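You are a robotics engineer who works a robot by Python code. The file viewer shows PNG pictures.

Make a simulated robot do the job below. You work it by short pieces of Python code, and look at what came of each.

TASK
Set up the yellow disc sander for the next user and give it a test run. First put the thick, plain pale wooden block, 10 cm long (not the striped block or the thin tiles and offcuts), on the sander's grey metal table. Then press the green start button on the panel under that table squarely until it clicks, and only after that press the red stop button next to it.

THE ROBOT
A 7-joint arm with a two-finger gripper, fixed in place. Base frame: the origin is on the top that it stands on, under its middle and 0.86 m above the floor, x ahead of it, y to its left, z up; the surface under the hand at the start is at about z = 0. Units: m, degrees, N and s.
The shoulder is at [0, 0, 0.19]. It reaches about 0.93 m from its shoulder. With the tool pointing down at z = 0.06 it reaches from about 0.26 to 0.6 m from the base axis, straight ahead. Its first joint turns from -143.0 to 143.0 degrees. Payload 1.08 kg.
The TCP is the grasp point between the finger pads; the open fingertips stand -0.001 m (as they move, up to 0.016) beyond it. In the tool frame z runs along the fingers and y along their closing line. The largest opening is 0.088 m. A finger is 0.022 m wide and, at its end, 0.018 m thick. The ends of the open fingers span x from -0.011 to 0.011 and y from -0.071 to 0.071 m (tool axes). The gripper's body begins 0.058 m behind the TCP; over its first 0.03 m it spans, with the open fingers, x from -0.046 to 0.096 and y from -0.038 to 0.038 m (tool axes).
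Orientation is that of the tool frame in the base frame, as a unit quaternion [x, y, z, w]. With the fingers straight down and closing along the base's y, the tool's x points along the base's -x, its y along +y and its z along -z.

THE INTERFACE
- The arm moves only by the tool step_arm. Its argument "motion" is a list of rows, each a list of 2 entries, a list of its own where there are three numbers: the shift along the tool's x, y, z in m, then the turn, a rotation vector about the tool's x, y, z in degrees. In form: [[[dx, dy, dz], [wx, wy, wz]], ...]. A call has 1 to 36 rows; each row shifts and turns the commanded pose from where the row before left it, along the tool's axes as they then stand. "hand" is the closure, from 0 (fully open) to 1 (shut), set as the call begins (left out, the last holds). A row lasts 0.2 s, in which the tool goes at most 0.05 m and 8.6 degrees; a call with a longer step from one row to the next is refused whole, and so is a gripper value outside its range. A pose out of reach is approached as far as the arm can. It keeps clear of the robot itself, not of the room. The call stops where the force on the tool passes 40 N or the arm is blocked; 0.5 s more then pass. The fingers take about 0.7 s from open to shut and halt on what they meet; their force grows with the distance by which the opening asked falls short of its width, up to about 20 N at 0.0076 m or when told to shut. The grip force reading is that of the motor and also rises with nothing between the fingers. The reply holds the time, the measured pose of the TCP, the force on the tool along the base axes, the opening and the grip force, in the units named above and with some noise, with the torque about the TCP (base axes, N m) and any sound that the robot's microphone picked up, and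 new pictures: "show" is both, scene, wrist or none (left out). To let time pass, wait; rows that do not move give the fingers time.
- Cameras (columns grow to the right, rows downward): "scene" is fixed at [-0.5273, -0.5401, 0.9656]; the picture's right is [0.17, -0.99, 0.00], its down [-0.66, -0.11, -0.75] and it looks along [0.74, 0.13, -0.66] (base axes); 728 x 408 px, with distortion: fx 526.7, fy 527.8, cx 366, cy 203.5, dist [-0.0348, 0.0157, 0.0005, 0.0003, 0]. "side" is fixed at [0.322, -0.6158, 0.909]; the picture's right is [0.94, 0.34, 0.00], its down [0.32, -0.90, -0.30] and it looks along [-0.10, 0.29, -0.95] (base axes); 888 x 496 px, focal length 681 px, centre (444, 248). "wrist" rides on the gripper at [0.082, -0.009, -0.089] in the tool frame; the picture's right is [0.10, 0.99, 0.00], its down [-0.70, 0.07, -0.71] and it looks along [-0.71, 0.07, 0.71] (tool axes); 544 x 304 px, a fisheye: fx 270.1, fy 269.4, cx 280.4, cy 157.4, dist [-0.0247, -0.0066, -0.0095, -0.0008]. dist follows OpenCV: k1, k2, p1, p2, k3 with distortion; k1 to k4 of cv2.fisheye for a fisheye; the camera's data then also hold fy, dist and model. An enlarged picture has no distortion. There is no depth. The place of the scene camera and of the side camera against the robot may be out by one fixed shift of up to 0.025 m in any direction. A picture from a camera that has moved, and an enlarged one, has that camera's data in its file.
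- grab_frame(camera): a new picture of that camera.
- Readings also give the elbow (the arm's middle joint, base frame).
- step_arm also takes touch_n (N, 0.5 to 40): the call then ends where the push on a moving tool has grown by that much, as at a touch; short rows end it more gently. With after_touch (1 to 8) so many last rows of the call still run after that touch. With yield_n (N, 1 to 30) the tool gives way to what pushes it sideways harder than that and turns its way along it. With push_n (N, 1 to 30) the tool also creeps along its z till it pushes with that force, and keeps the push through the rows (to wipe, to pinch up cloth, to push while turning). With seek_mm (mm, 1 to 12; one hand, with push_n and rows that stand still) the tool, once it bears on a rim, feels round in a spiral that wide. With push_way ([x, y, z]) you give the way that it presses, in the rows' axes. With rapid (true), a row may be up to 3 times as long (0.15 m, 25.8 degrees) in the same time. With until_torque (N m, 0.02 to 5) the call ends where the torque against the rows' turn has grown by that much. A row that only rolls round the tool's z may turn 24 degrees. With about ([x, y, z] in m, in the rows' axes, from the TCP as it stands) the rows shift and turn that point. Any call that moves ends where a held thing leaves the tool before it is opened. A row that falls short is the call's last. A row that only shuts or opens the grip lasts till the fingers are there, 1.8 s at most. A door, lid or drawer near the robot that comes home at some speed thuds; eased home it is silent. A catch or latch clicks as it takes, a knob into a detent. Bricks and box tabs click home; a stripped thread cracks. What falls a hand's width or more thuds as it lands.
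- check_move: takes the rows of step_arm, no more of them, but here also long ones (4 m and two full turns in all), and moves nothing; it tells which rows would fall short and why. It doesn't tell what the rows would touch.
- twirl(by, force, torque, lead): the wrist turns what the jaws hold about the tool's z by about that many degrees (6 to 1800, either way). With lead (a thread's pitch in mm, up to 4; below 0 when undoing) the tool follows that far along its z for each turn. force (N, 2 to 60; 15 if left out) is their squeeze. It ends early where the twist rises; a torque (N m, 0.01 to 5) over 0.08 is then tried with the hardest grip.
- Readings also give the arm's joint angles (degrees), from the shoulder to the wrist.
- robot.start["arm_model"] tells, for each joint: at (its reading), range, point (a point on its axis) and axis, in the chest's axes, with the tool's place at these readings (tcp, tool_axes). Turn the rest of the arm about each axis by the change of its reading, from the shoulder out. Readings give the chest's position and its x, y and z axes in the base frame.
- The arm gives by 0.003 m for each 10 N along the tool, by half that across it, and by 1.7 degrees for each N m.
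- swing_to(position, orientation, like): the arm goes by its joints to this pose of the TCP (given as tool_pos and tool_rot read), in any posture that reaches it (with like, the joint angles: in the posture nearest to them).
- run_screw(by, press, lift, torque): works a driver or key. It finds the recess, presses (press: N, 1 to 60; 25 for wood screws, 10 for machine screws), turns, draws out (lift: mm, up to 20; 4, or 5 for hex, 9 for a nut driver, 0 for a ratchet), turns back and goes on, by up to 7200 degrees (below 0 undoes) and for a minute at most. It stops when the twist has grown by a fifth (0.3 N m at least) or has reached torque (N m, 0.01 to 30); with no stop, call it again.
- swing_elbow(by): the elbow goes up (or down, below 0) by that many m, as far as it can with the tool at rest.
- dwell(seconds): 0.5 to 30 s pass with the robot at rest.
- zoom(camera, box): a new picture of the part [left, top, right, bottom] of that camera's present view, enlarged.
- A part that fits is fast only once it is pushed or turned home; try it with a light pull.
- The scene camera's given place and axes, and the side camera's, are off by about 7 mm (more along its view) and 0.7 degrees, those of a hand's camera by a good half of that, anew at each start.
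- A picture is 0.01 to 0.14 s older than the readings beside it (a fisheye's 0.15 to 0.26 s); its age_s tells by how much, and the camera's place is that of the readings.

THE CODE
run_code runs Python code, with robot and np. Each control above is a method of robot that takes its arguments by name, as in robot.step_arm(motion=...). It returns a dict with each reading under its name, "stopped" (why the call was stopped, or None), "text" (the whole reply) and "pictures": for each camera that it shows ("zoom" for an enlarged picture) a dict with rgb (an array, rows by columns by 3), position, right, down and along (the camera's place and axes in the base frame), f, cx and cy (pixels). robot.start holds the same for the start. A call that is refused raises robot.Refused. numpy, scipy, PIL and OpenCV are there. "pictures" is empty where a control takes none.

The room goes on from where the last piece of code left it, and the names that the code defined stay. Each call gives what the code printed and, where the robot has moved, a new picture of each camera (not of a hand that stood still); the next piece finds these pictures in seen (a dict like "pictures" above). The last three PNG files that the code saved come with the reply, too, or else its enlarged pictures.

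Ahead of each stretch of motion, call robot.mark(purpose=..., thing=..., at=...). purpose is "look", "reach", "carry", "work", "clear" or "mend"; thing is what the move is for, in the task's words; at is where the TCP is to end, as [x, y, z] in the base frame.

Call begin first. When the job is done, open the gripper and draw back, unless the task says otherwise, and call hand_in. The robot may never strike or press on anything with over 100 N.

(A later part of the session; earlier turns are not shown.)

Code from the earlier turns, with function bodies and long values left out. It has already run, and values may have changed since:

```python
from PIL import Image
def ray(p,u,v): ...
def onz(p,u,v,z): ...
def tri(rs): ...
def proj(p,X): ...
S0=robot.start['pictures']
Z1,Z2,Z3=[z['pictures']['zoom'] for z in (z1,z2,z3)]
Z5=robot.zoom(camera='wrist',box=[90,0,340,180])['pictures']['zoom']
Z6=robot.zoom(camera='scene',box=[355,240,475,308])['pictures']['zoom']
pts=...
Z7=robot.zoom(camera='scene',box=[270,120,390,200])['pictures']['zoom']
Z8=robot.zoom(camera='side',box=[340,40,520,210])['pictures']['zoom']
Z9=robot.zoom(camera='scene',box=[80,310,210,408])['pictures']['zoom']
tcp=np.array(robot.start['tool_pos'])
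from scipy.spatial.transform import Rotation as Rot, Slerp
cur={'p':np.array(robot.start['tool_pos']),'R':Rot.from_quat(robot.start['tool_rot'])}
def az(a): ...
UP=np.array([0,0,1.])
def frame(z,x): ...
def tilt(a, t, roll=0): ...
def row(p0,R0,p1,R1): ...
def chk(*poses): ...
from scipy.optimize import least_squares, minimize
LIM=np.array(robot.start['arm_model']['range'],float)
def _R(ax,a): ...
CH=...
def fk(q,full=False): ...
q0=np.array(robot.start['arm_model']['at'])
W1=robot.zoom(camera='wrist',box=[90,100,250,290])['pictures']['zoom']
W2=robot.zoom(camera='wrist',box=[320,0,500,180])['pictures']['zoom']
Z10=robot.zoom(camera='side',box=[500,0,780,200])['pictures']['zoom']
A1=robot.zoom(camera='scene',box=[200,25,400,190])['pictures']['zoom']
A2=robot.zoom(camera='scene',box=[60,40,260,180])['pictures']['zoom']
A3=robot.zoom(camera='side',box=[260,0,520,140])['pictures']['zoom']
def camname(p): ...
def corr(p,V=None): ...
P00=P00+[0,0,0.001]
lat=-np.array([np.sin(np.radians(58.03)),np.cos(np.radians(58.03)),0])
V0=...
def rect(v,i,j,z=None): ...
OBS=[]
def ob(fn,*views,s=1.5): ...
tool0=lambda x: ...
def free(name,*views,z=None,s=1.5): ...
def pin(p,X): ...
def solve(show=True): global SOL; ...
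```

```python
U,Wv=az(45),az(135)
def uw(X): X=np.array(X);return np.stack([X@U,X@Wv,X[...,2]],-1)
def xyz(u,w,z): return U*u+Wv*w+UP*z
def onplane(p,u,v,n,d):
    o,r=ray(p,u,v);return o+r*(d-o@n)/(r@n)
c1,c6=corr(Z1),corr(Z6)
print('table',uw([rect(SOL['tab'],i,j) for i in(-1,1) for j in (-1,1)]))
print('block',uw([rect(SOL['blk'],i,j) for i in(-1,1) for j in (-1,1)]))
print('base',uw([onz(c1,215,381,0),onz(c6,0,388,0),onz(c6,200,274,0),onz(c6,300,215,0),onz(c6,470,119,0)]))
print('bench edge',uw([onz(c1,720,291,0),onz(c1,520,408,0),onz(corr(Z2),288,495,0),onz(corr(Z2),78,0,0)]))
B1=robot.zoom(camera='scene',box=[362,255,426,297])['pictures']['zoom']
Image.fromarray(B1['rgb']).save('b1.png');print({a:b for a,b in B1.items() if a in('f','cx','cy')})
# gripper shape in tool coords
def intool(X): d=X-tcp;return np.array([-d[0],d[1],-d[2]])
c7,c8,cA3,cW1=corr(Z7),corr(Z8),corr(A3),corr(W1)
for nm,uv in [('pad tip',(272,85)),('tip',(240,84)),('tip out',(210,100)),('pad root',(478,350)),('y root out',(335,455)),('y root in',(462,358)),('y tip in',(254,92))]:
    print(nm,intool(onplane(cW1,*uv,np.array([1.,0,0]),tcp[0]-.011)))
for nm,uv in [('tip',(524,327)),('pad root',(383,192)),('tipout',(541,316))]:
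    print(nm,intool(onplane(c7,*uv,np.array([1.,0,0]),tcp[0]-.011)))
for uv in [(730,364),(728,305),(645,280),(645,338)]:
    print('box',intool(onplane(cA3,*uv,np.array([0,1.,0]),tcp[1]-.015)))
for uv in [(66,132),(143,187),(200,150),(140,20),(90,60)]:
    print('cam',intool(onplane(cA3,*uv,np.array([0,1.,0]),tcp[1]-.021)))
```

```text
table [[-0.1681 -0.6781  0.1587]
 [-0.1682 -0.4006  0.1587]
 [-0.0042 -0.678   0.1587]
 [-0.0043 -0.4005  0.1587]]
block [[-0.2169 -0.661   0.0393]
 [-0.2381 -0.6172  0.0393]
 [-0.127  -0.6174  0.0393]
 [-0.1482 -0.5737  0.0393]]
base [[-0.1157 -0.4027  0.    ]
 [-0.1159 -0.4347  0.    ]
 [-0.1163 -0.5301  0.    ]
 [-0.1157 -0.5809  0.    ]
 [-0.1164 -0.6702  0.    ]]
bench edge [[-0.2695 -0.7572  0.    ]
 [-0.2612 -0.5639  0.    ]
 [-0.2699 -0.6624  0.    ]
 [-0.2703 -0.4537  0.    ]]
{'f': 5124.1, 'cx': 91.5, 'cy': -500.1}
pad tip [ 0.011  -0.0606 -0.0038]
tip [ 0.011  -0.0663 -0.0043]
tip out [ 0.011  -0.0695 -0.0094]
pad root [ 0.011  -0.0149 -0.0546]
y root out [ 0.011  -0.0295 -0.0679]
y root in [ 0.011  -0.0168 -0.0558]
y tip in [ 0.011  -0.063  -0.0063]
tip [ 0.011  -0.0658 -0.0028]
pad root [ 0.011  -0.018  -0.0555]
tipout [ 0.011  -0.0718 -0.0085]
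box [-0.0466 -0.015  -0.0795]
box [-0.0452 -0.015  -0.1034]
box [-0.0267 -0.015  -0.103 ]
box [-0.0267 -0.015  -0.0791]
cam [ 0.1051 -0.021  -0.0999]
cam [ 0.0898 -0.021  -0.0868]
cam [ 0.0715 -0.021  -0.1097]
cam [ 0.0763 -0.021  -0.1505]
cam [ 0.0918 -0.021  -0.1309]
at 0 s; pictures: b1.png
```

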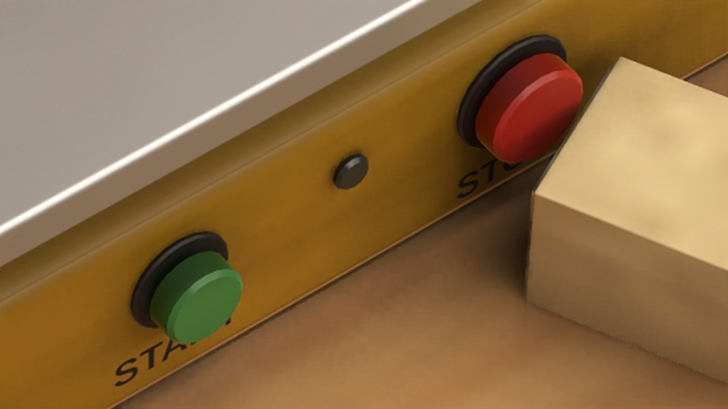

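```python
cb=corr(B1)
for nm,bz,fc in [('green',(179,279),(208,310)),('red',(511,91),(541,120)),('lamp',(348,169),(353,174))]:
    print(nm,uw(onplane(cb,*bz,U,-0.1175)))
    for u in (-.126,-.129,-.132): print('   ',uw(onplane(cb,*fc,U,u)))
print('green dia',uw(onplane(cb,168,325,U,-.129)),uw(onplane(cb,242,290,U,-.129)))
print('red dia',uw(onplane(cb,493,140,U,-.129)),uw(onplane(cb,583,92,U,-.129)))
print('table underside',uw(onplane(cb,0,268,U,-.168)),uw(onplane(cb,0,232,U,-.168)),'base top',uw(onplane(cb,0,315,U,-.116)), uw(onplane(c1,215,325,U,-.116)))
print('support',uw(onz(c1,203,292,.065)),uw(onz(c1,211,287,.065)),uw(onz(c1,140,228,.065)))
def ik(p,R,q=None,axis_only=False,margin=0.5,tries=12,rng=np.random.default_rng(0)):
    best=None;p=np.array(p)-[0,0,.001];M=R.as_matrix()
    def f(q):
        a,B=fk(q)
        e=(B[:,2]-M[:,2]) if axis_only else Rot.from_matrix(B@M.T).as_rotvec()
        return np.r_[(a-p),e*.15]
    for t in range(tries):
        s=np.clip(q,LIM[:,0]+margin+.01,LIM[:,1]-margin-.01) if (q is not None and t==0) else np.array([rng.uniform(30,120),rng.uniform(5,35),rng.uniform(-30,30),rng.uniform(0,30),rng.uniform(-150,150),rng.uniform(-35,35),rng.uniform(-150,150)])
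        o=least_squares(f,s,bounds=(LIM[:,0]+margin,LIM[:,1]-margin),max_nfev=60)
        e=np.linalg.norm(o.fun)
        if best is None or e<best[1]: best=(o.x,e)
        if e<2e-4: break
    return best
bc=SOL['blk'][:3].copy();ba=SOL['blk'][3]
for s in (0,-.02,-.035):
  for a in (-63,-40,-19):
    for t in range(10,60,3):
        q,e=ik(bc*[1,1,0]+az(ba)*s+UP*.025,tilt(a,t),q=[60,25,0,10,0,10,0],axis_only=True,tries=1)
        if e<5e-4: print(s,a,t,q.round(1));break
```

```text
green [-0.1175 -0.4914  0.0355]
    [-0.126  -0.4936  0.0311]
    [-0.129  -0.4913  0.0356]
    [-0.132  -0.4889  0.0402]
red [-0.1175 -0.5915  0.0356]
    [-0.126  -0.5943  0.0311]
    [-0.129  -0.5915  0.0356]
    [-0.132  -0.5887  0.0402]
lamp [-0.1175 -0.5413  0.0409]
    [-0.126  -0.5358  0.0506]
    [-0.129  -0.5332  0.0551]
    [-0.132  -0.5307  0.0596]
green dia [-0.129  -0.4797  0.0384] [-0.129  -0.5012  0.0358]
red dia [-0.129  -0.5764  0.0384] [-0.129  -0.6045  0.0372]
table underside [-0.168  -0.4069  0.1469] [-0.168  -0.4071  0.1581] base top [-0.116  -0.4417  0.0563] [-0.116  -0.4049  0.0616]
support [-0.089 -0.413  0.065] [-0.0885 -0.4201  0.065 ] [-0.0116 -0.4091  0.065 ]
0 -63 13 [67.8 34.5 -4.5 -2.2 -3.1 24.1  0. ]
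0 -40 13 [63.1 36.3  0.2 -5.2  5.4 26.7  0. ]
0 -19 19 [66.  34.1  0.4 -1.1 15.1 23.2  0. ]
-0.02 -63 16 [62.7 36.4 -0.  -5.1 -0.1 25.1  0. ]
-0.02 -40 19 [65.8 34.1 -0.  -1.   9.  21.6  0. ]
-0.02 -19 25 [68.1 35.8  1.1 -3.2 21.1 23.6  0. ]
-0.035 -63 22 [66.  32.9 -1.5  1.3 -0.5 18.   0. ]
-0.035 -40 22 [66.7 35.3  0.4 -2.6 11.2 21.8  0. ]
-0.035 -19 34 [77.  35.3 -2.7 -1.2 29.1 20.2  0. ]
at 0 s; pictures: none, as the robot has not moved
```

```python
def boxpts(lo,hi,n=(2,2,2)):
    return np.stack(np.meshgrid(*[np.linspace(a,b,k) for a,b,k in zip(lo,hi,n)],indexing='ij'),-1).reshape(-1,3)
def cyl(r,zs,n=16):
    a=np.linspace(0,2*np.pi,n,endpoint=False);return np.array([[r*np.cos(t),r*np.sin(t),z] for z in zs for t in a])
def fingers(ang):
    a=np.radians(ang);out=[]
    for s in(-1,1):
        for l in np.linspace(0,.071,6):
            for t in (0,.018):
                for x in(-.011,.011):
                    ll=min(l,.067) if t else l
                    out.append([x,s*(.015+ll*np.sin(a)+t*np.cos(a)),-.055+ll*np.cos(a)-t*np.sin(a)])
    return np.array(out)
BODY=np.vstack([cyl(.03,(-.058,-.073,-.088)),boxpts((-.014,-.038,-.08),(.014,.038,-.06)),cyl(.026,(-.1,-.112,-.125)),boxpts((-.047,-.016,-.11),(-.026,.016,-.078),(2,3,3))])
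CAMS=np.array([[.09,-.009,-.097,.024],[.06,-.006,-.11,.012],[.04,-.004,-.118,.012]])
RAD=[.06,.055,.05,.048,.046,.046,.044,.042,.04,.038,.034,.035,.035,.034,.028]
def spheres(q,ang):
    p,R,P,_=fk(q,True);p=p+[0,0,.001];P=P+[0,0,.001]
    S=[np.c_[fingers(ang)@R.T+p,np.zeros(48)],np.c_[BODY@R.T+p,np.zeros(len(BODY))],np.c_[CAMS[:,:3]@R.T+p,CAMS[:,3]]]
    L=[]
    for i in range(4,14):
        for t in (0,.25,.5,.75): L.append(np.r_[P[i]*(1-t)+P[i+1]*t,RAD[i]*(1-t)+RAD[i+1]*t])
    return S+[np.array(L)]
OB={'bench':((-.27,-1.5,-.05),(.37,.6,0)),'table':((-.168,-.678,.147),(-.004,-.4005,.159)),'base':((-.116,-.68,0),(.2,-.4,.063)),
    'support':((-.09,-.67,0),(0,-.41,.15)),'guard':((-.003,-.665,.05),(.2,-.415,.29))}
def sd(S,b):
    X=uw(S[:,:3]);lo,hi=np.array(b[0]),np.array(b[1]);d=np.maximum(lo-X,X-hi)
    return np.linalg.norm(np.maximum(d,0),axis=1)+np.minimum(d.max(1),0)-S[:,3]
def clear(q,ang):
    S=spheres(q,ang);return {n:min((round(float(sd(s,b).min()),4),k) for k,b in OB.items()) for n,s in zip(('fing','body','cam','arm'),S)}
def clr_vec(q,ang,skip=1):
    S=np.vstack(spheres(q,ang)[skip:]);return np.min([sd(S,b) for b in OB.values()],0)
GREEN=xyz(-.129,-.4913,.0356);RED=xyz(-.129,-.5915,.0356)
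print(GREEN,RED)
rng=np.random.default_rng(1)
def press_search(B,n=14,cl=.012,mg=1.0):
    out=[]
    for i in range(n):
        s=np.array([rng.uniform(50,110),rng.uniform(15,35),rng.uniform(-25,25),rng.uniform(0,20),rng.uniform(-150,150),rng.uniform(-35,35),rng.uniform(-150,150)])
        tip=lambda q:(lambda p,R:p+R[:,2]*.015+[0,0,.001])(*fk(q))
        o=minimize(lambda x:-fk(x*30)[1][:,2]@U,s/30,method='SLSQP',bounds=(LIM+[mg,-mg])/30,constraints=[{'type':'eq','fun':lambda x:(tip(x*30)-B)*10},{'type':'ineq','fun':lambda x:(clr_vec(x*30,-12)-cl)*10}],options={'maxiter':60})
        if o.success: out.append((np.degrees(np.arccos(min(1,-o.fun))),o.x*30))
    return sorted(out,key=lambda a:a[0])
import time;t0=time.time()
for B in (GREEN,RED):
    for a,q in press_search(B)[:8]:
        p,R=fk(q);print(round(a,1),q.round(1),'z',uw(R[:,2]).round(2),'x',uw(R[:,0]).round(2),clear(q,-12))
    print(time.time()-t0)
```

```text
[ 0.2562 -0.4386  0.0356] [ 0.327  -0.5095  0.0356]
23.1 [ 83.6  36.    2.8   3.7  63.7  34.5 139.1] z [ 0.92 -0.29 -0.26] x [-0.3  -0.95  0.01] {'fing': (0.0056, 'base'), 'body': (0.0184, 'bench'), 'cam': (0.0509, 'bench'), 'arm': (0.0441, 'bench')}
23.1 [83.6 36.   2.8  3.7 63.7 34.5 -0.7] z [ 0.92 -0.29 -0.26] x [0.39 0.69 0.61] {'fing': (0.0092, 'base'), 'body': (0.0183, 'bench'), 'cam': (0.0215, 'table'), 'arm': (0.0441, 'bench')}
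23.1 [  83.6   36.     2.8    3.7 -116.3  -34.5 -104.7] z [ 0.92 -0.29 -0.26] x [ 0.1  -0.48  0.87] {'fing': (0.0055, 'base'), 'body': (0.0123, 'bench'), 'cam': (0.028, 'table'), 'arm': (0.0441, 'bench')}
23.1 [81.3 36.   4.3  3.7 63.9 34.8 -0.7] z [ 0.92 -0.29 -0.27] x [0.39 0.68 0.61] {'fing': (0.0092, 'base'), 'body': (0.0186, 'bench'), 'cam': (0.0208, 'table'), 'arm': (0.0445, 'bench')}
63.9 [  79.2   25.3    6.8   24.6  101.7   20.7 -107.5] z [ 0.44 -0.8  -0.4 ] x [ 0.74  0.58 -0.35] {'fing': (-0.0044, 'base'), 'body': (0.0189, 'base'), 'cam': (0.0175, 'bench'), 'arm': (0.0346, 'table')}
7.176956415176392
40.3 [  77.3   36.     2.5    2.8 -108.4  -27.4  135.7] z [ 0.76 -0.53 -0.36] x [ 0.47  0.85 -0.26] {'fing': (0.0001, 'base'), 'body': (0.0253, 'bench'), 'cam': (0.0211, 'bench'), 'arm': (0.0589, 'bench')}
40.3 [ 77.3  36.    2.5   2.8  71.6  27.4 170.3] z [ 0.76 -0.53 -0.36] x [-0.64 -0.71 -0.3 ] {'fing': (0.0046, 'base'), 'body': (0.0252, 'bench'), 'cam': (0.0338, 'bench'), 'arm': (0.0589, 'bench')}
12.385735034942627
at 0 s; pictures: none, as the robot has not moved
```

```python
for a,b in [((335,258),(66,132)),((331,179),(122,72)),((253,181),(140,20)),((256,258),(90,60)),((292,178),(128,42)),((300,100),(300,68))]:
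    X,e=tri([ray(c7,*a),ray(cA3,*b)]);print(intool(X),e)
def grasp_search(s,cl,zt=.027,mg=1.0):
    G=bc*[1,1,0]+az(ba)*s+UP*zt
    o=minimize(lambda x:fk(x*30)[1][2,1]**2,np.array([66,34,0,-1,9,21,-140])/30,method='SLSQP',bounds=(LIM+[mg,-mg])/30,constraints=[{'type':'eq','fun':lambda x:np.r_[(fk(x*30)[0]+[0,0,.001]-G)*10,fk(x*30)[1][:,1]@az(ba)]},{'type':'ineq','fun':lambda x:(clr_vec(x*30,40)-cl)*10}],options={'maxiter':100})
    return o
for s in (-.015,-.02,-.025,-.03):
  for cl in (.008,.015):
    o=grasp_search(s,cl);q=o.x*30;p,R=fk(q)
    print(s,cl,o.success,'skew',np.degrees(np.arcsin(R[2,1])).round(1),'along',np.degrees(np.arcsin(R[:,2]@az(ba))).round(1),q.round(1),clear(q,42))
```

```text
[ 0.1045 -0.0235 -0.1007] [0.001735689497680316, 0.0017356894976801984]
[ 0.0896 -0.0186 -0.1198] [0.003325414754699279, 0.003325414754699228]
[ 0.0932  0.0012 -0.1167] [0.0007363811502948978, 0.0007363811502948854]
[ 0.108  -0.0017 -0.0994] [0.0003114888946076832, 0.00031148889460765256]
[ 0.0918 -0.0088 -0.1194] [0.001362212013096138, 0.0013622120130961576]
[ 0.0545 -0.0032 -0.1213] [0.0007870608483111068, 0.000787060848311025]
-0.015 0.008 True skew -17.7 along -3.8 [  65.6   36.     0.4   -4.4   10.9   25.  -138.1] {'fing': (0.0095, 'bench'), 'body': (0.0112, 'table'), 'cam': (0.0594, 'table'), 'arm': (0.008, 'table')}
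-0.015 0.015 True skew -23.3 along -2.9 [  70.3   32.7   -1.6    1.6   17.2   19.5 -144.3] {'fing': (0.0038, 'bench'), 'body': (0.015, 'table'), 'cam': (0.0661, 'table'), 'arm': (0.015, 'table')}
-0.02 0.008 True skew -17.3 along -5.6 [  65.3   36.     0.4   -4.4    9.2   24.6 -137.4] {'fing': (0.0095, 'bench'), 'body': (0.0118, 'table'), 'cam': (0.0602, 'table'), 'arm': (0.008, 'table')}
-0.02 0.015 True skew -21.1 along -4.1 [  68.3   33.9   -0.6   -0.5   13.8   21.3 -141.5] {'fing': (0.0059, 'bench'), 'body': (0.015, 'table'), 'cam': (0.0664, 'table'), 'arm': (0.015, 'table')}
-0.025 0.008 True skew -16.9 along -7.4 [  64.8   36.     0.6   -4.3    7.7   24.2 -136.8] {'fing': (0.0096, 'bench'), 'body': (0.0125, 'table'), 'cam': (0.061, 'table'), 'arm': (0.008, 'table')}
-0.025 0.015 True skew -19.3 along -5.3 [  66.3   36.     0.4   -4.2   11.3   24.  -138.9] {'fing': (0.0075, 'bench'), 'body': (0.0154, 'table'), 'cam': (0.067, 'table'), 'arm': (0.015, 'table')}
-0.03 0.008 True skew -16.6 along -9.2 [  65.    36.     0.2   -4.3    5.9   23.7 -136. ] {'fing': (0.0096, 'bench'), 'body': (0.0133, 'table'), 'cam': (0.0619, 'table'), 'arm': (0.008, 'table')}
-0.03 0.015 True skew -18.9 along -7.1 [  66.    36.     0.5   -4.2    9.7   23.6 -138.2] {'fing': (0.0075, 'bench'), 'body': (0.0171, 'table'), 'cam': (0.0679, 'table'), 'arm': (0.015, 'table')}
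at 0 s; pictures: none, as the robot has not moved
```

```python
from scipy.interpolate import CubicSpline, PchipInterpolator
from scipy.spatial.transform import RotationSpline
def grasp_R(skew,along,a=None):
    a=ba if a is None else a
    L=az(a);F=az(a-90);sk,al=np.radians([skew,along])
    y=F*np.cos(sk)+UP*np.sin(sk);z=(F*np.sin(sk)-UP*np.cos(sk))*np.cos(al)+L*np.sin(al)
    return frame(z,-L)
def path(ways,dmax=.035,amax=7.0,ease=True,start=None):
    p0,R0=start or (cur['p'],cur['R'])
    Ps=np.array([p0]+[w[0] for w in ways]);Rs=Rot.concatenate([R0]+[w[1] for w in ways])
    seg=[max(np.linalg.norm(Ps[i+1]-Ps[i])/dmax,np.degrees((Rs[i].inv()*Rs[i+1]).magnitude())/amax,1e-3) for i in range(len(ways))]
    T=np.r_[0,np.cumsum(seg)];Pu=uw(Ps);fp0=PchipInterpolator(T,Pu);fp=lambda t:fp0(t)@np.array([U,Wv,UP]);fr=RotationSpline(T,Rs)
    tt=np.linspace(0,T[-1],400);PP=fp(tt);RR=fr(tt)
    c=np.r_[0,np.cumsum(np.maximum(np.linalg.norm(np.diff(PP,axis=0),axis=1)/dmax,np.degrees((RR[:-1].inv()*RR[1:]).magnitude())/amax))]
    n=max(1,int(np.ceil(c[-1])))
    while True:
        w=np.ones(n)
        if ease and n>=3: w[0]=w[-1]=.4
        if ease and n>=6: w[1]=w[-2]=.75
        if w.sum()>=c[-1]: break
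        n+=1
    ts=np.interp(np.cumsum(w)/w.sum()*c[-1],c,tt)
    return [(fp(t),fr(t)) for t in ts]
def rows_of(poses):
    rows=[];p,R=cur['p'],cur['R']
    for p1,R1 in poses: rows.append(row(p,R,p1,R1));p,R=np.array(p1),R1
    return rows
def sim(poses,q,ang,verbose=True):
    qs=[]
    for p,R in poses:
        qp=np.array(q,float);M=R.as_matrix()
        def f(x):
            a,B=fk(x);return np.r_[a+[0,0,.001]-p,.15*Rot.from_matrix(B@M.T).as_rotvec(),2e-5*(x-qp),2e-5*x[2]]
        o=least_squares(f,np.clip(qp,LIM[:,0]+.01,LIM[:,1]-.01),bounds=LIM.T);q=o.x;qs.append(q)
        if verbose: print(uw(p).round(3),q.round(0),'err',round(np.linalg.norm(o.fun[:6]),4),' '.join(f'{k}:{v[0]:.3f}{v[1][:2]}' for k,v in clear(q,ang).items()))
    return qs
LOG=[]
def go(poses,**kw):
    r=robot.step_arm(motion=rows_of(poses),**kw);LOG.append(r)
    cur['p'],cur['R']=np.array(poses[-1][0]),poses[-1][1];cur['q']=np.array(r['joint angles'])
    mp,mR=np.array(r['tool_pos']),Rot.from_quat(r['tool_rot'])
    print(r['text']);print('stopped',r['stopped'],'uwz',uw(mp),'off',uw(mp-cur['p']),np.degrees((mR*cur['R'].inv()).as_rotvec()).round(2))
    if r['stopped']: cur['p'],cur['R']=mp,mR
    return r
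RG=grasp_R(19.5,-5.5);G=bc*[1,1,0]+az(ba)*-.025+UP*.034+az(ba-90)*-.002
zG=RG.as_matrix()[:,2]
PRE=G-zG*.075-az(ba)*.025
VIA=G-zG*.21-az(ba)*.035
R_via=Slerp([0,1],Rot.concatenate([cur['R'],RG]))(.85)
pa=path([(VIA,R_via),(PRE,RG)]);pb=path([(G,RG)],dmax=.02,start=(PRE,RG))
sim(pa+pb,q0,36);print(len(pa),len(pb),robot.check_move(motion=rows_of(pa+pb))['text'])
```

```text
[-0.101 -0.407  0.368] [ 58.   8.   0.  17.  -1.  29. -61.] err 0.0 fing:0.101gu body:0.152gu cam:0.226gu arm:0.201gu
[-0.121 -0.422  0.364] [ 59.   9.   1.  16.  -2.  29. -67.] err 0.0 fing:0.107gu body:0.158gu cam:0.233gu arm:0.206gu
[-0.147 -0.443  0.357] [ 60.  11.   2.  14.  -3.  29. -76.] err 0.0 fing:0.122gu body:0.166gu cam:0.243gu arm:0.212gu
[-0.17  -0.462  0.347] [ 62.  12.   3.  13.  -4.  28. -84.] err 0.0 fing:0.141gu body:0.176gu cam:0.254gu arm:0.218gu
[-0.19  -0.48   0.335] [ 63.  14.   3.  12.  -3.  28. -93.] err 0.0 fing:0.160gu body:0.181gu cam:0.263gu arm:0.223gu
[-0.207 -0.497  0.321] [  64.   15.    3.   11.   -2.   27. -101.] err 0.0 fing:0.151ta body:0.186gu cam:0.263ta arm:0.227gu
[-0.222 -0.514  0.305] [  65.   17.    3.   10.   -0.   27. -110.] err 0.0 fing:0.137ta body:0.191gu cam:0.257ta arm:0.230gu
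[-0.235 -0.531  0.286] [  66.   18.    3.    8.    2.   26. -118.] err 0.0 fing:0.125ta body:0.184ta cam:0.249ta arm:0.232gu
[-0.245 -0.549  0.263] [  68.   20.    3.    7.    5.   26. -126.] err 0.0 fing:0.113ta body:0.164ta cam:0.237ta arm:0.213ta
[-0.25  -0.567  0.236] [  69.   22.    2.    6.    8.   25. -133.] err 0.0 fing:0.102ta body:0.140ta cam:0.216ta arm:0.188ta
[-0.249 -0.583  0.205] [  70.   24.    1.    5.   10.   24. -137.] err 0.0 fing:0.081ta body:0.113ta cam:0.191ta arm:0.161ta
[-0.247 -0.594  0.174] [  70.   26.    1.    4.   11.   24. -139.] err 0.0 fing:0.057ta body:0.086ta cam:0.165ta arm:0.132ta
[-0.242 -0.603  0.141] [  71.   27.    0.    3.   12.   23. -141.] err 0.0 fing:0.041ta body:0.060ta cam:0.139ta arm:0.102ta
[-0.236 -0.609  0.117] [  71.   29.   -0.    3.   12.   22. -142.] err 0.0 fing:0.032ta body:0.040ta cam:0.120ta arm:0.081ta
[-0.233 -0.612  0.104] [  71.   29.   -0.    3.   12.   22. -143.] err 0.0 fing:0.029ta body:0.028ta cam:0.111ta arm:0.069ta
[-0.23  -0.613  0.098] [  70.   29.   -0.    2.   12.   22. -143.] err 0.0 fing:0.030ta body:0.022ta cam:0.105ta arm:0.063ta
[-0.226 -0.616  0.086] [  70.   30.   -0.    2.   12.   22. -142.] err 0.0 fing:0.031ta body:0.013ta cam:0.096ta arm:0.052ta
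[-0.219 -0.619  0.069] [  69.   31.   -0.    1.   12.   21. -142.] err 0.0 fing:0.033ta body:0.007ta cam:0.085ta arm:0.038ta
[-0.213 -0.623  0.053] [  68.   32.   -0.    1.   12.   21. -141.] err 0.0 fing:0.031be body:0.002ta cam:0.075ta arm:0.026ta
[-0.208 -0.625  0.041] [  68.   33.   -0.   -0.   12.   22. -140.] err 0.0 fing:0.018be body:0.002ta cam:0.070ta arm:0.019ta
[-0.206 -0.626  0.034] [  67.   34.   -0.   -1.   11.   22. -140.] err 0.0 fing:0.012be body:0.009ta cam:0.068ta arm:0.016ta
15 6 every row is in reach
at 0 s; pictures: scene, wrist, side
```

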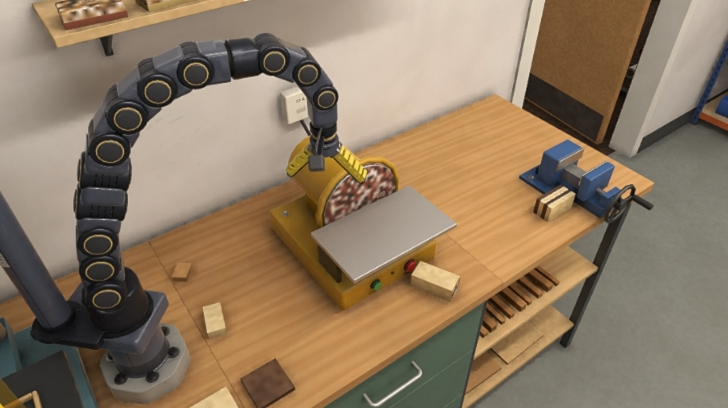

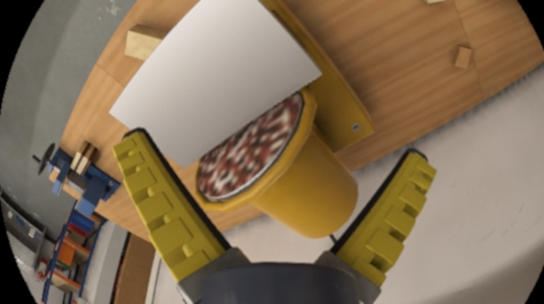

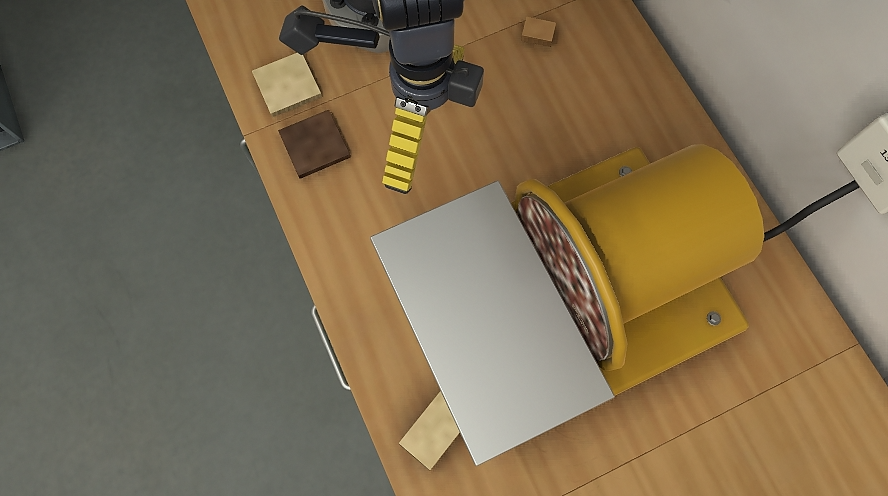

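```python
RG=grasp_R(20,-5.5);G=bc*[1,1,0]+az(ba)*-.028+UP*.034+az(ba-90)*-.002
zG=RG.as_matrix()[:,2]
PRE=G-zG*.075-az(ba)*.027
VIA=G-zG*.21-az(ba)*.03
R_via=Slerp([0,1],Rot.concatenate([cur['R'],RG]))(.85)
pa=path([(VIA,R_via),(PRE,RG)]);pb=path([(G-zG*.02-az(ba)*.017,RG),(G,RG)],dmax=.015,start=(PRE,RG))
sim(pa[-2:]+pb,[70,27,0,3,12,23,-141],36);c=robot.check_move(motion=rows_of(pa+pb))['text'];print(c)
if c=='every row is in reach':
    robot.mark(purpose='reach',thing='the pale wooden block',at=G.tolist())
    r=go(pa,hand=0.2)
    C1=robot.zoom(camera='scene',box=[350,190,510,310])['pictures']['zoom']
    C2=robot.zoom(camera='wrist',box=[130,0,430,300])['pictures']['zoom']
    Image.fromarray(C1['rgb']).save('c1.png');Image.fromarray(C2['rgb']).save('c2.png')
```

```text
[-0.24  -0.61   0.117] [  71.   29.    0.    2.   13.   23. -143.] err 0.0 fing:0.036ta body:0.043ta cam:0.124ta arm:0.083ta
[-0.238 -0.613  0.104] [  71.   30.   -0.    2.   13.   22. -144.] err 0.0 fing:0.034ta body:0.032ta cam:0.115ta arm:0.073ta
[-0.238 -0.615  0.099] [  71.   30.   -0.    1.   13.   23. -143.] err 0.0 fing:0.035ta body:0.029ta cam:0.113ta arm:0.070ta
[-0.237 -0.619  0.091] [  70.   31.   -0.   -0.   13.   23. -143.] err 0.0 fing:0.038ta body:0.025ta cam:0.108ta arm:0.064ta
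[-0.234 -0.623  0.079] [  70.   33.    0.   -3.   12.   25. -141.] err 0.0 fing:0.042ta body:0.022ta cam:0.102ta arm:0.056ta
[-0.231 -0.627  0.067] [  69.   35.    0.   -5.   12.   26. -140.] err 0.0008 fing:0.044be body:0.019ta cam:0.095ta arm:0.047ta
[-0.226 -0.628  0.055] [  68.   36.    0.   -5.   12.   25. -140.] err 0.0012 fing:0.032be body:0.014ta cam:0.088ta arm:0.038ta
[-0.219 -0.628  0.044] [  68.   36.    0.   -5.   12.   25. -140.] err 0.0004 fing:0.021be body:0.009ta cam:0.081ta arm:0.030ta
[-0.213 -0.628  0.037] [  68.   35.    0.   -3.   12.   23. -140.] err 0.0 fing:0.015be body:0.006ta cam:0.075ta arm:0.023ta
[-0.209 -0.628  0.034] [  68.   34.   -0.   -2.   12.   22. -140.] err 0.0 fing:0.011be body:0.009ta cam:0.071ta arm:0.019ta
every row is in reach
time_s: 3.5
tool_pos: [0.2646, -0.6035, 0.1035]
tool_rot: [-0.562, 0.808, -0.167, 0.06]
contact_force: [0.1, 0.1, -0.5]
ft_torque: [0.0, -0.02, -0.03]
grip_width: 0.0712
grip_force: 2.3
joint angles: [59.0, 30.7, 8.0, 0.1, 14.1, 24.0, -147.0]
elbow: [0.1518, -0.3853, 0.339]
joints allow a turn about the tool's z of: [320.0, -30.0]
chest position: [-0.0014, -0.0, 0.2747]
chest axes: [[1.0, 0.0, 0.0], [0.0, 1.0, 0.0], [0.0, 0.0, 1.0]]
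stopped None uwz [-0.2396 -0.6138  0.1035] off [-0.002  -0.0005 -0.0007] [ 0.07  0.28 -0.25]
at 4 s; pictures: scene, wrist, side, c1.png, c2.png
```

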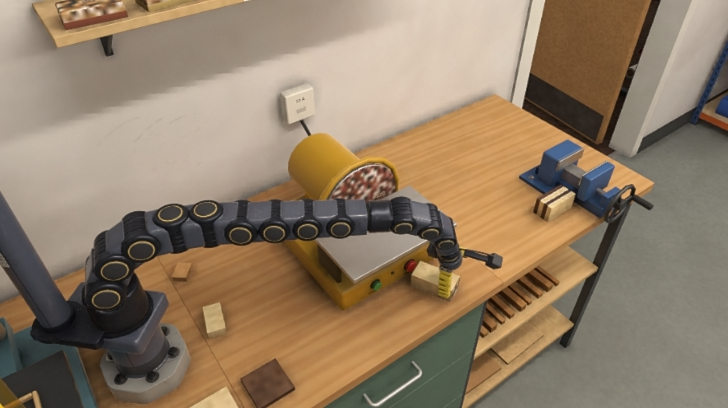

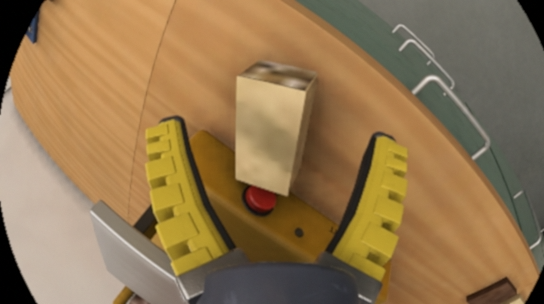

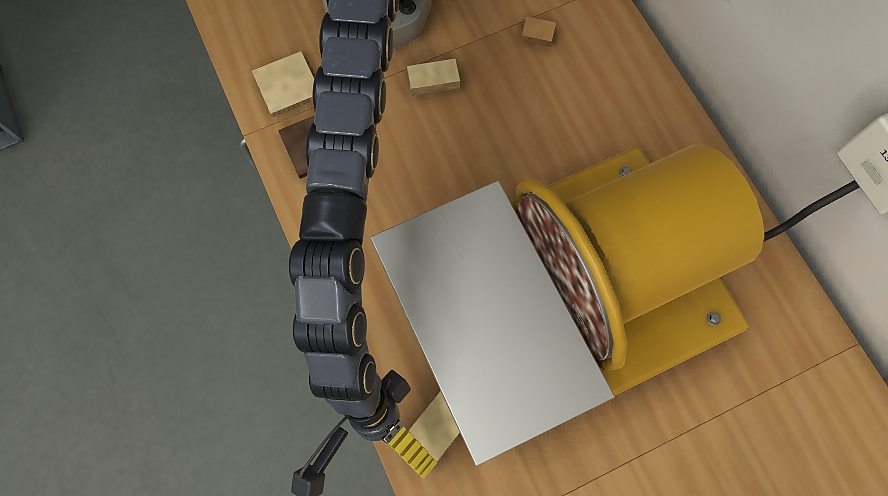

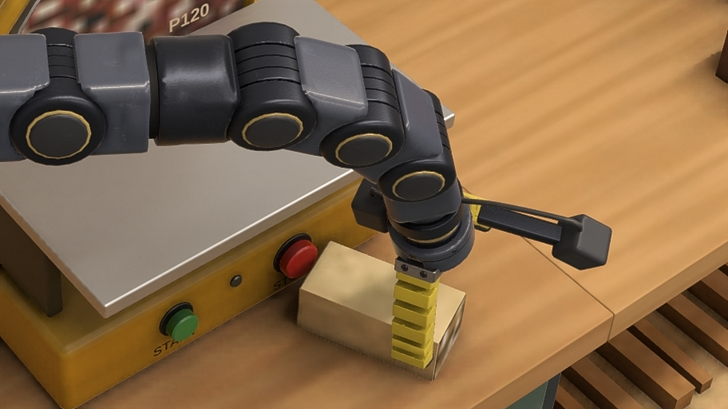

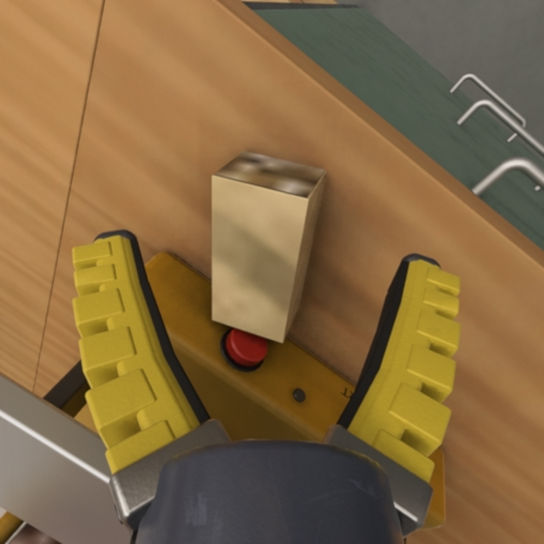

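```python
print({a:b for a,b in C2.items() if a!='rgb'})
cc=corr(C2)
cs={(-1,1):(310,198),(-1,-1):(212,175),(1,-1):(212,320),(1,1):(283,342)}
for k,uv in cs.items(): print(k,pin(cc,rect(SOL['blk'],*k)),uv)
print(pin(cc,rect(SOL['blk'],-1,1,0)),(326,170),pin(cc,rect(SOL['blk'],-1,-1,0)),(244,152),pin(cc,RED),pin(cc,xyz(-.12,-.5413,.041)))
g=robot.grab_frame(camera='wrist');print(g.keys(),g['text'])
def toolpose(p):
    M0=np.stack([S0['wrist'][k] for k in('right','down','along')],1);M=np.stack([p[k] for k in('right','down','along')],1)
    D=Rot.from_matrix(M@M0.T);return np.array(p['position'])+D.apply(tcp-S0['wrist']['position']),D*Rot.from_quat([0,1,0,0])
tp,tR=toolpose(C2);print(tp,tR.as_quat())
def ontool(p,u,v,x=.011):
    tp,tR=toolpose(p);n=tR.as_matrix()[:,0];return tR.inv().apply(onplane(corr(p),u,v,n,tp@n+x)-tp)
for uv in [(210,420),(180,365),(160,320),(146,280),(136,240),(125,232),(72,247),(73,300),(86,395),(338,424),(365,365),(384,310),(402,264),(413,256),(460,276),(459,325),(451,400)]:
    print(uv,ontool(C2,*uv))
print(clear(cur['q'],36))
```

```text
{'position': array([ 0.2169, -0.6637,  0.1965]), 'right': array([-0.9201,  0.2147, -0.3276]), 'down': array([-0.0151,  0.8163,  0.5775]), 'along': array([ 0.3913,  0.5363, -0.7478]), 'f': 364.7, 'cx': 272.8, 'cy': 289.8, 'age_s': 0.189}
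(-1, 1) [306.6759 200.5901] (310, 198)
(-1, -1) [212.3228 177.6602] (212, 175)
(1, -1) [213.4036 321.5742] (212, 320)
(1, 1) [282.2636 344.0846] (283, 342)
[325.0575 172.3504] (326, 170) [243.1232 153.9076] (244, 152) [248.3053 338.6601] [297.8058 391.2771]
dict_keys(['stopped', 'text', 'taken', 'pictures']) taken
[ 0.2641 -0.6028  0.103 ] [-0.5611  0.8084 -0.1672  0.0618]
(210, 420) [ 0.011  -0.0135 -0.0548]
(180, 365) [ 0.011  -0.0218 -0.0421]
(160, 320) [ 0.011  -0.029  -0.0293]
(146, 280) [ 0.011  -0.0358 -0.0154]
(136, 240) [ 0.011  -0.0429  0.0018]
(125, 232) [ 0.011  -0.0472  0.0054]
(72, 247) [ 0.011  -0.0599 -0.0038]
(73, 300) [ 0.011  -0.0519 -0.0245]
(86, 395) [ 0.011  -0.0397 -0.0506]
(338, 424) [ 0.011   0.0135 -0.0544]
(365, 365) [ 0.011   0.0222 -0.0392]
(384, 310) [ 0.011   0.0311 -0.0204]
(402, 264) [0.011  0.0419 0.0005]
(413, 256) [0.011  0.0469 0.0052]
(460, 276) [ 0.011   0.0602 -0.0032]
(459, 325) [ 0.011   0.0519 -0.0241]
(451, 400) [ 0.011   0.0411 -0.0474]
{'fing': (0.0364, 'table'), 'body': (0.0329, 'table'), 'cam': (0.1165, 'table'), 'arm': (0.0739, 'table')}
at 4 s; pictures: none, as the robot has not moved
```

```python
G=bc*[1,1,0]+az(ba)*-.027+UP*.030+az(ba-90)*-.002
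pb=path([(G-zG*.018-az(ba)*.015,RG),(G,RG)],dmax=.015)
def sim(poses,q,ang,verbose=True,w3=0):
    qs=[]
    for p,R in poses:
        qp=np.array(q,float);M=R.as_matrix()
        def f(x):
            a,B=fk(x);return np.r_[a+[0,0,.001]-p,.15*Rot.from_matrix(B@M.T).as_rotvec(),2e-5*(x-qp),w3*x[2]]
        o=least_squares(f,np.clip(qp,LIM[:,0]+.01,LIM[:,1]-.01),bounds=LIM.T);q=o.x;qs.append(q)
        if verbose: print(uw(p).round(3),q.round(0),'err',round(np.linalg.norm(o.fun[:6]),4),' '.join(f'{k}:{v[0]:.3f}{v[1][:2]}' for k,v in clear(q,ang).items()))
    return qs
qs=sim(pb,cur['q'],28);c=robot.check_move(motion=rows_of(pb))['text'];print(c)
if c=='every row is in reach' and min(clr_vec(q,28,0).min() for q in qs)>.004:
    robot.mark(purpose='reach',thing='the pale wooden block',at=G.tolist())
    r=go(pb)
    C3=robot.zoom(camera='scene',box=[350,210,510,320])['pictures']['zoom']
    C4=robot.zoom(camera='wrist',box=[130,0,430,300])['pictures']['zoom']
    Image.fromarray(C3['rgb']).save('c3.png');Image.fromarray(C4['rgb']).save('c4.png')
```

```text
[-0.237 -0.615  0.099] [  59.   31.    8.   -0.   15.   24. -147.] err 0.0 fing:0.040ta body:0.029ta cam:0.113ta arm:0.070ta
[-0.237 -0.619  0.09 ] [  60.   32.    7.   -2.   15.   25. -146.] err 0.0 fing:0.043ta body:0.025ta cam:0.108ta arm:0.063ta
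[-0.234 -0.623  0.077] [  62.   34.    6.   -4.   15.   26. -144.] err 0.0 fing:0.045ta body:0.021ta cam:0.101ta arm:0.055ta
[-0.23  -0.626  0.065] [  68.   35.    1.   -5.   13.   26. -141.] err 0.0002 fing:0.040be body:0.018ta cam:0.094ta arm:0.046ta
[-0.225 -0.627  0.053] [  68.   36.    1.   -5.   12.   25. -140.] err 0.0007 fing:0.028be body:0.014ta cam:0.087ta arm:0.037ta
[-0.219 -0.628  0.041] [  68.   36.    0.   -5.   12.   25. -140.] err 0.0002 fing:0.016be body:0.008ta cam:0.081ta arm:0.029ta
[-0.212 -0.627  0.034] [  68.   35.    0.   -2.   12.   23. -140.] err 0.0 fing:0.009be body:0.009ta cam:0.074ta arm:0.022ta
[-0.208 -0.627  0.03 ] [  68.   34.   -0.   -2.   12.   22. -140.] err 0.0 fing:0.005be body:0.013ta cam:0.070ta arm:0.018ta
every row is in reach
time_s: 5.6
tool_pos: [0.2974, -0.5903, 0.0293]
tool_rot: [-0.562, 0.808, -0.167, 0.06]
contact_force: [-0.4, 0.5, -1.3]
ft_torque: [-0.02, -0.02, -0.01]
grip_width: 0.0712
grip_force: 2.1
joint angles: [67.3, 34.4, -0.1, -1.7, 11.6, 22.2, -139.9]
elbow: [0.1581, -0.3816, 0.2735]
joints allow a turn about the tool's z of: [310.0, -30.0]
chest position: [-0.0014, -0.0, 0.2747]
chest axes: [[1.0, 0.0, 0.0], [0.0, 1.0, 0.0], [0.0, 0.0, 1.0]]
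stopped None uwz [-0.2071 -0.6277  0.0293] off [ 0.0006 -0.0004 -0.0007] [ 0.07  0.28 -0.25]
at 6 s; pictures: scene, wrist, side, c3.png, c4.png
```

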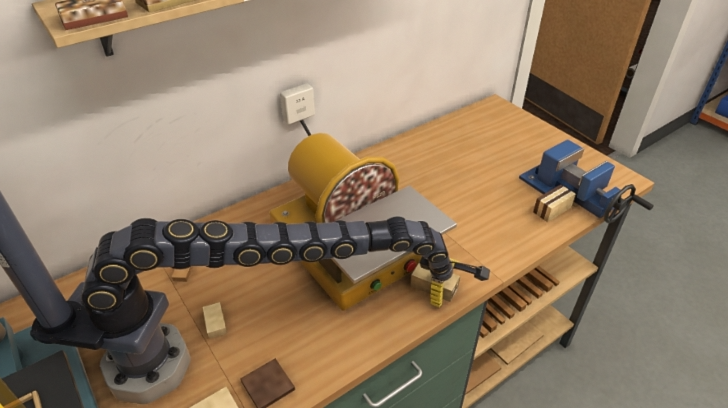

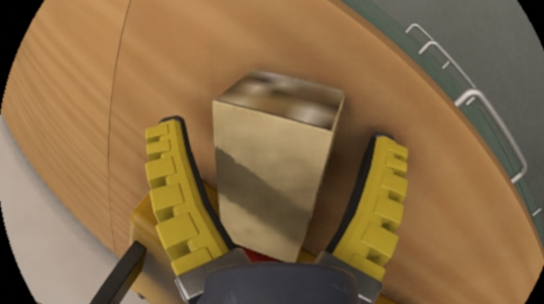

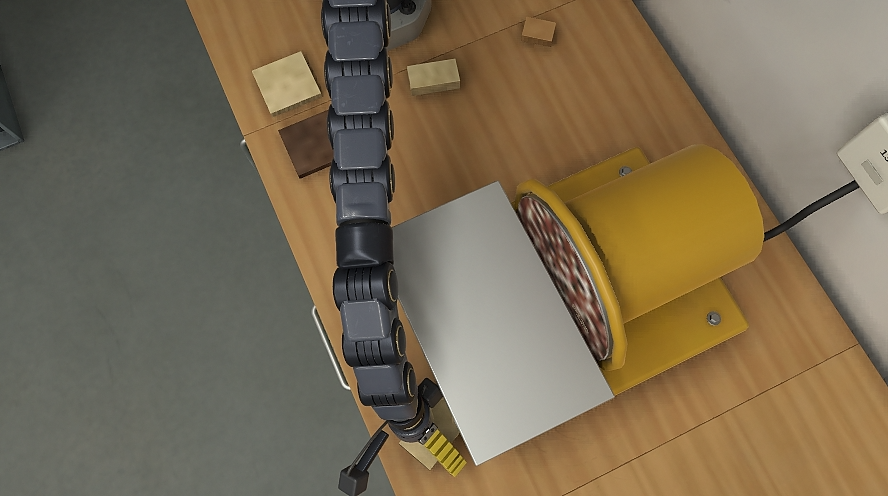

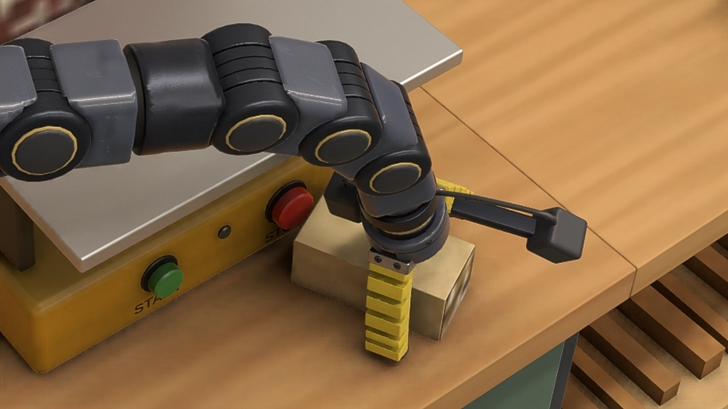

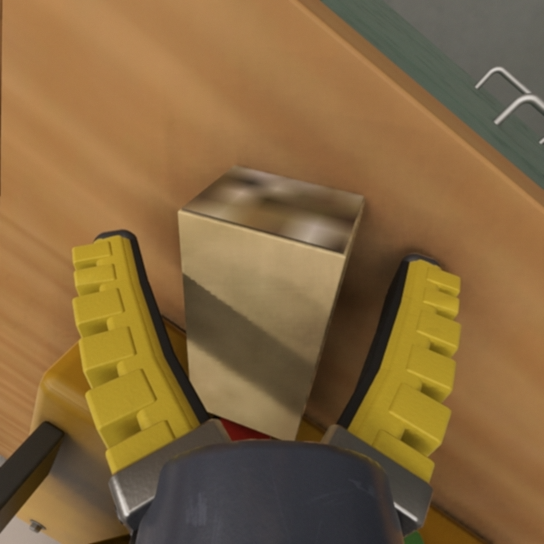

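```python
r=go([(cur['p'],cur['R'])]*2,hand=1.0)
C5=robot.zoom(camera='scene',box=[385,235,495,315])['pictures']['zoom']
C6=robot.zoom(camera='wrist',box=[130,0,430,300])['pictures']['zoom']
Image.fromarray(C5['rgb']).save('c5.png');Image.fromarray(C6['rgb']).save('c6.png')
```

```text
time_s: 6.8
tool_pos: [0.2963, -0.5891, 0.0312]
tool_rot: [-0.566, 0.805, -0.165, 0.06]
contact_force: [-0.4, 1.3, 4.0]
mean force: [-0.15, 0.97, 2.67]
ft_torque: [0.09, 0.11, 0.01]
grip_width: 0.0475
grip_force: 21.9
joint angles: [67.2, 34.6, -0.1, -2.2, 11.4, 22.7, -139.9]
elbow: [0.1612, -0.3821, 0.2736]
joints allow a turn about the tool's z of: [310.0, -30.0]
chest position: [-0.0014, -0.0, 0.2747]
chest axes: [[1.0, 0.0, 0.0], [0.0, 1.0, -0.0001], [0.0, 0.0001, 1.0]]
stopped None uwz [-0.207  -0.6261  0.0312] off [0.0007 0.0012 0.0012] [0.17 0.47 0.32]
at 7 s; pictures: scene, wrist, side, c5.png, c6.png
```

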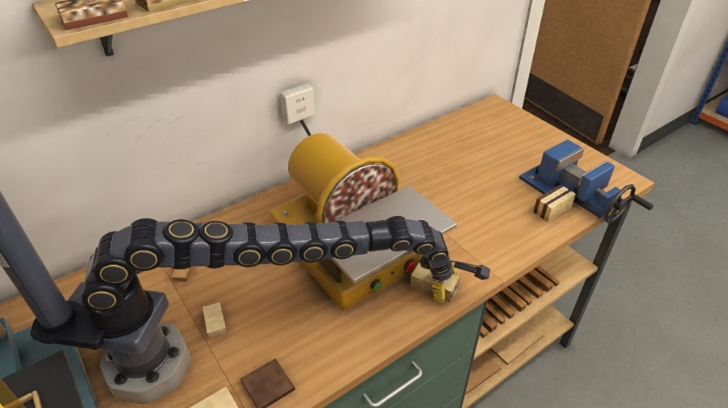

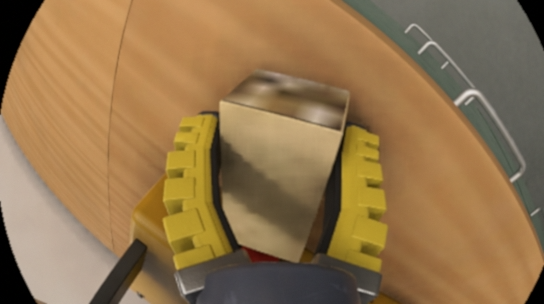

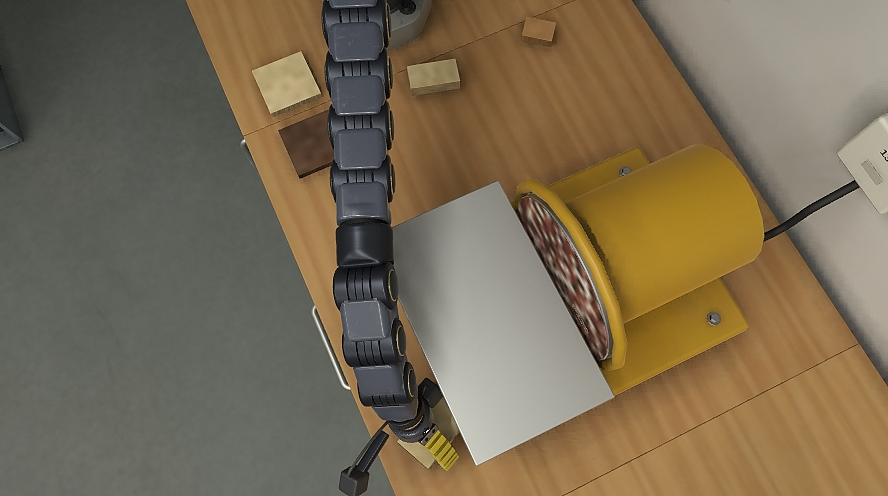

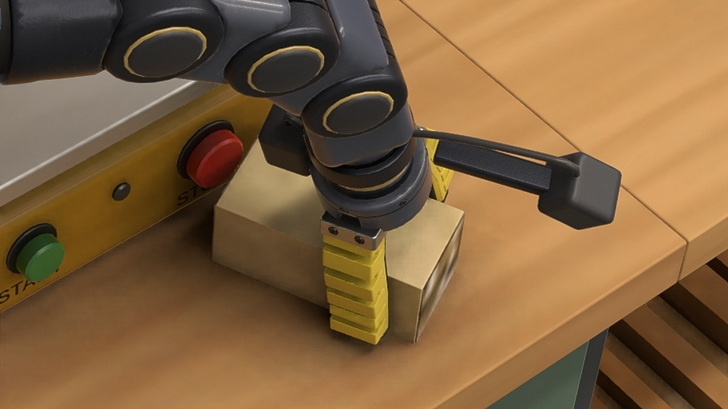

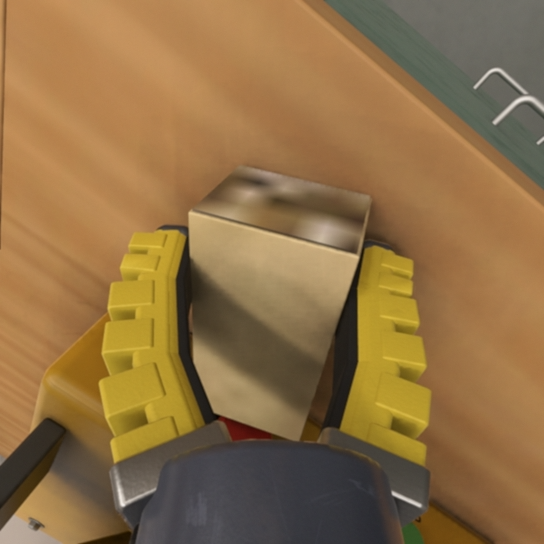

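```python
GP,GR=np.array(r['tool_pos']),Rot.from_quat(r['tool_rot'])
PLACE=xyz(-.09,-.535,.1587)+(G-bc*[1,1,0])
pc=path([(xyz(-.228,-.618,.039),RG),(xyz(-.266,-.59,.075),RG)],dmax=.018)
qs=sim(pc,cur['q'],12);c=robot.check_move(motion=rows_of(pc))['text'];print(c)
if c=='every row is in reach' and min(clr_vec(q,12,1).min() for q in qs)>.006:
    robot.mark(purpose='carry',thing='the pale wooden block',at=PLACE.tolist())
    r=go(pc)
    C7=robot.zoom(camera='scene',box=[365,240,485,330])['pictures']['zoom']
    C8=robot.zoom(camera='wrist',box=[130,0,430,300])['pictures']['zoom']
    Image.fromarray(C7['rgb']).save('c7.png');Image.fromarray(C8['rgb']).save('c8.png')
```

```text
[-0.213 -0.625  0.032] [  68.   34.   -0.   -1.   12.   22. -141.] err 0.0 fing:0.007be body:0.011ta cam:0.075ta arm:0.024ta
[-0.223 -0.62   0.036] [  69.   34.    0.   -1.   13.   22. -142.] err 0.0 fing:0.012be body:0.014ta cam:0.085ta arm:0.034ta
[-0.235 -0.614  0.044] [  70.   33.    0.    0.   13.   21. -144.] err 0.0 fing:0.019be body:0.025ta cam:0.098ta arm:0.046ta
[-0.247 -0.606  0.053] [  71.   32.    0.    1.   14.   21. -146.] err 0.0 fing:0.028be body:0.035ta cam:0.109ta arm:0.059ta
[-0.256 -0.599  0.062] [  72.   31.    1.    2.   14.   21. -148.] err 0.0 fing:0.038be body:0.045ta cam:0.120ta arm:0.070ta
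[-0.263 -0.593  0.07 ] [  73.   30.    1.    3.   15.   20. -149.] err 0.0 fing:0.046be body:0.051ta cam:0.128ta arm:0.079ta
[-0.266 -0.59   0.075] [  73.   30.    1.    4.   15.   20. -150.] err 0.0 fing:0.050be body:0.053ta cam:0.132ta arm:0.083ta
every row is in reach
time_s: 8.5
tool_pos: [0.2282, -0.6075, 0.074]
tool_rot: [-0.566, 0.805, -0.167, 0.061]
contact_force: [-1.2, 0.2, -1.2]
ft_torque: [-0.02, 0.0, 0.0]
grip_width: 0.0472
grip_force: 19.4
joint angles: [72.8, 29.7, 0.8, 3.4, 14.5, 20.6, -149.7]
elbow: [0.1171, -0.3951, 0.3387]
joints allow a turn about the tool's z of: [320.0, -30.0]
chest position: [-0.0014, -0.0, 0.2747]
chest axes: [[1.0, 0.0, 0.0], [0.0, 1.0, 0.0], [0.0, 0.0, 1.0]]
stopped None uwz [-0.2682 -0.5909  0.074 ] off [-0.0022 -0.0009 -0.001 ] [0.05 0.25 0.33]
at 9 s; pictures: scene, wrist, side, c7.png, c8.png
```

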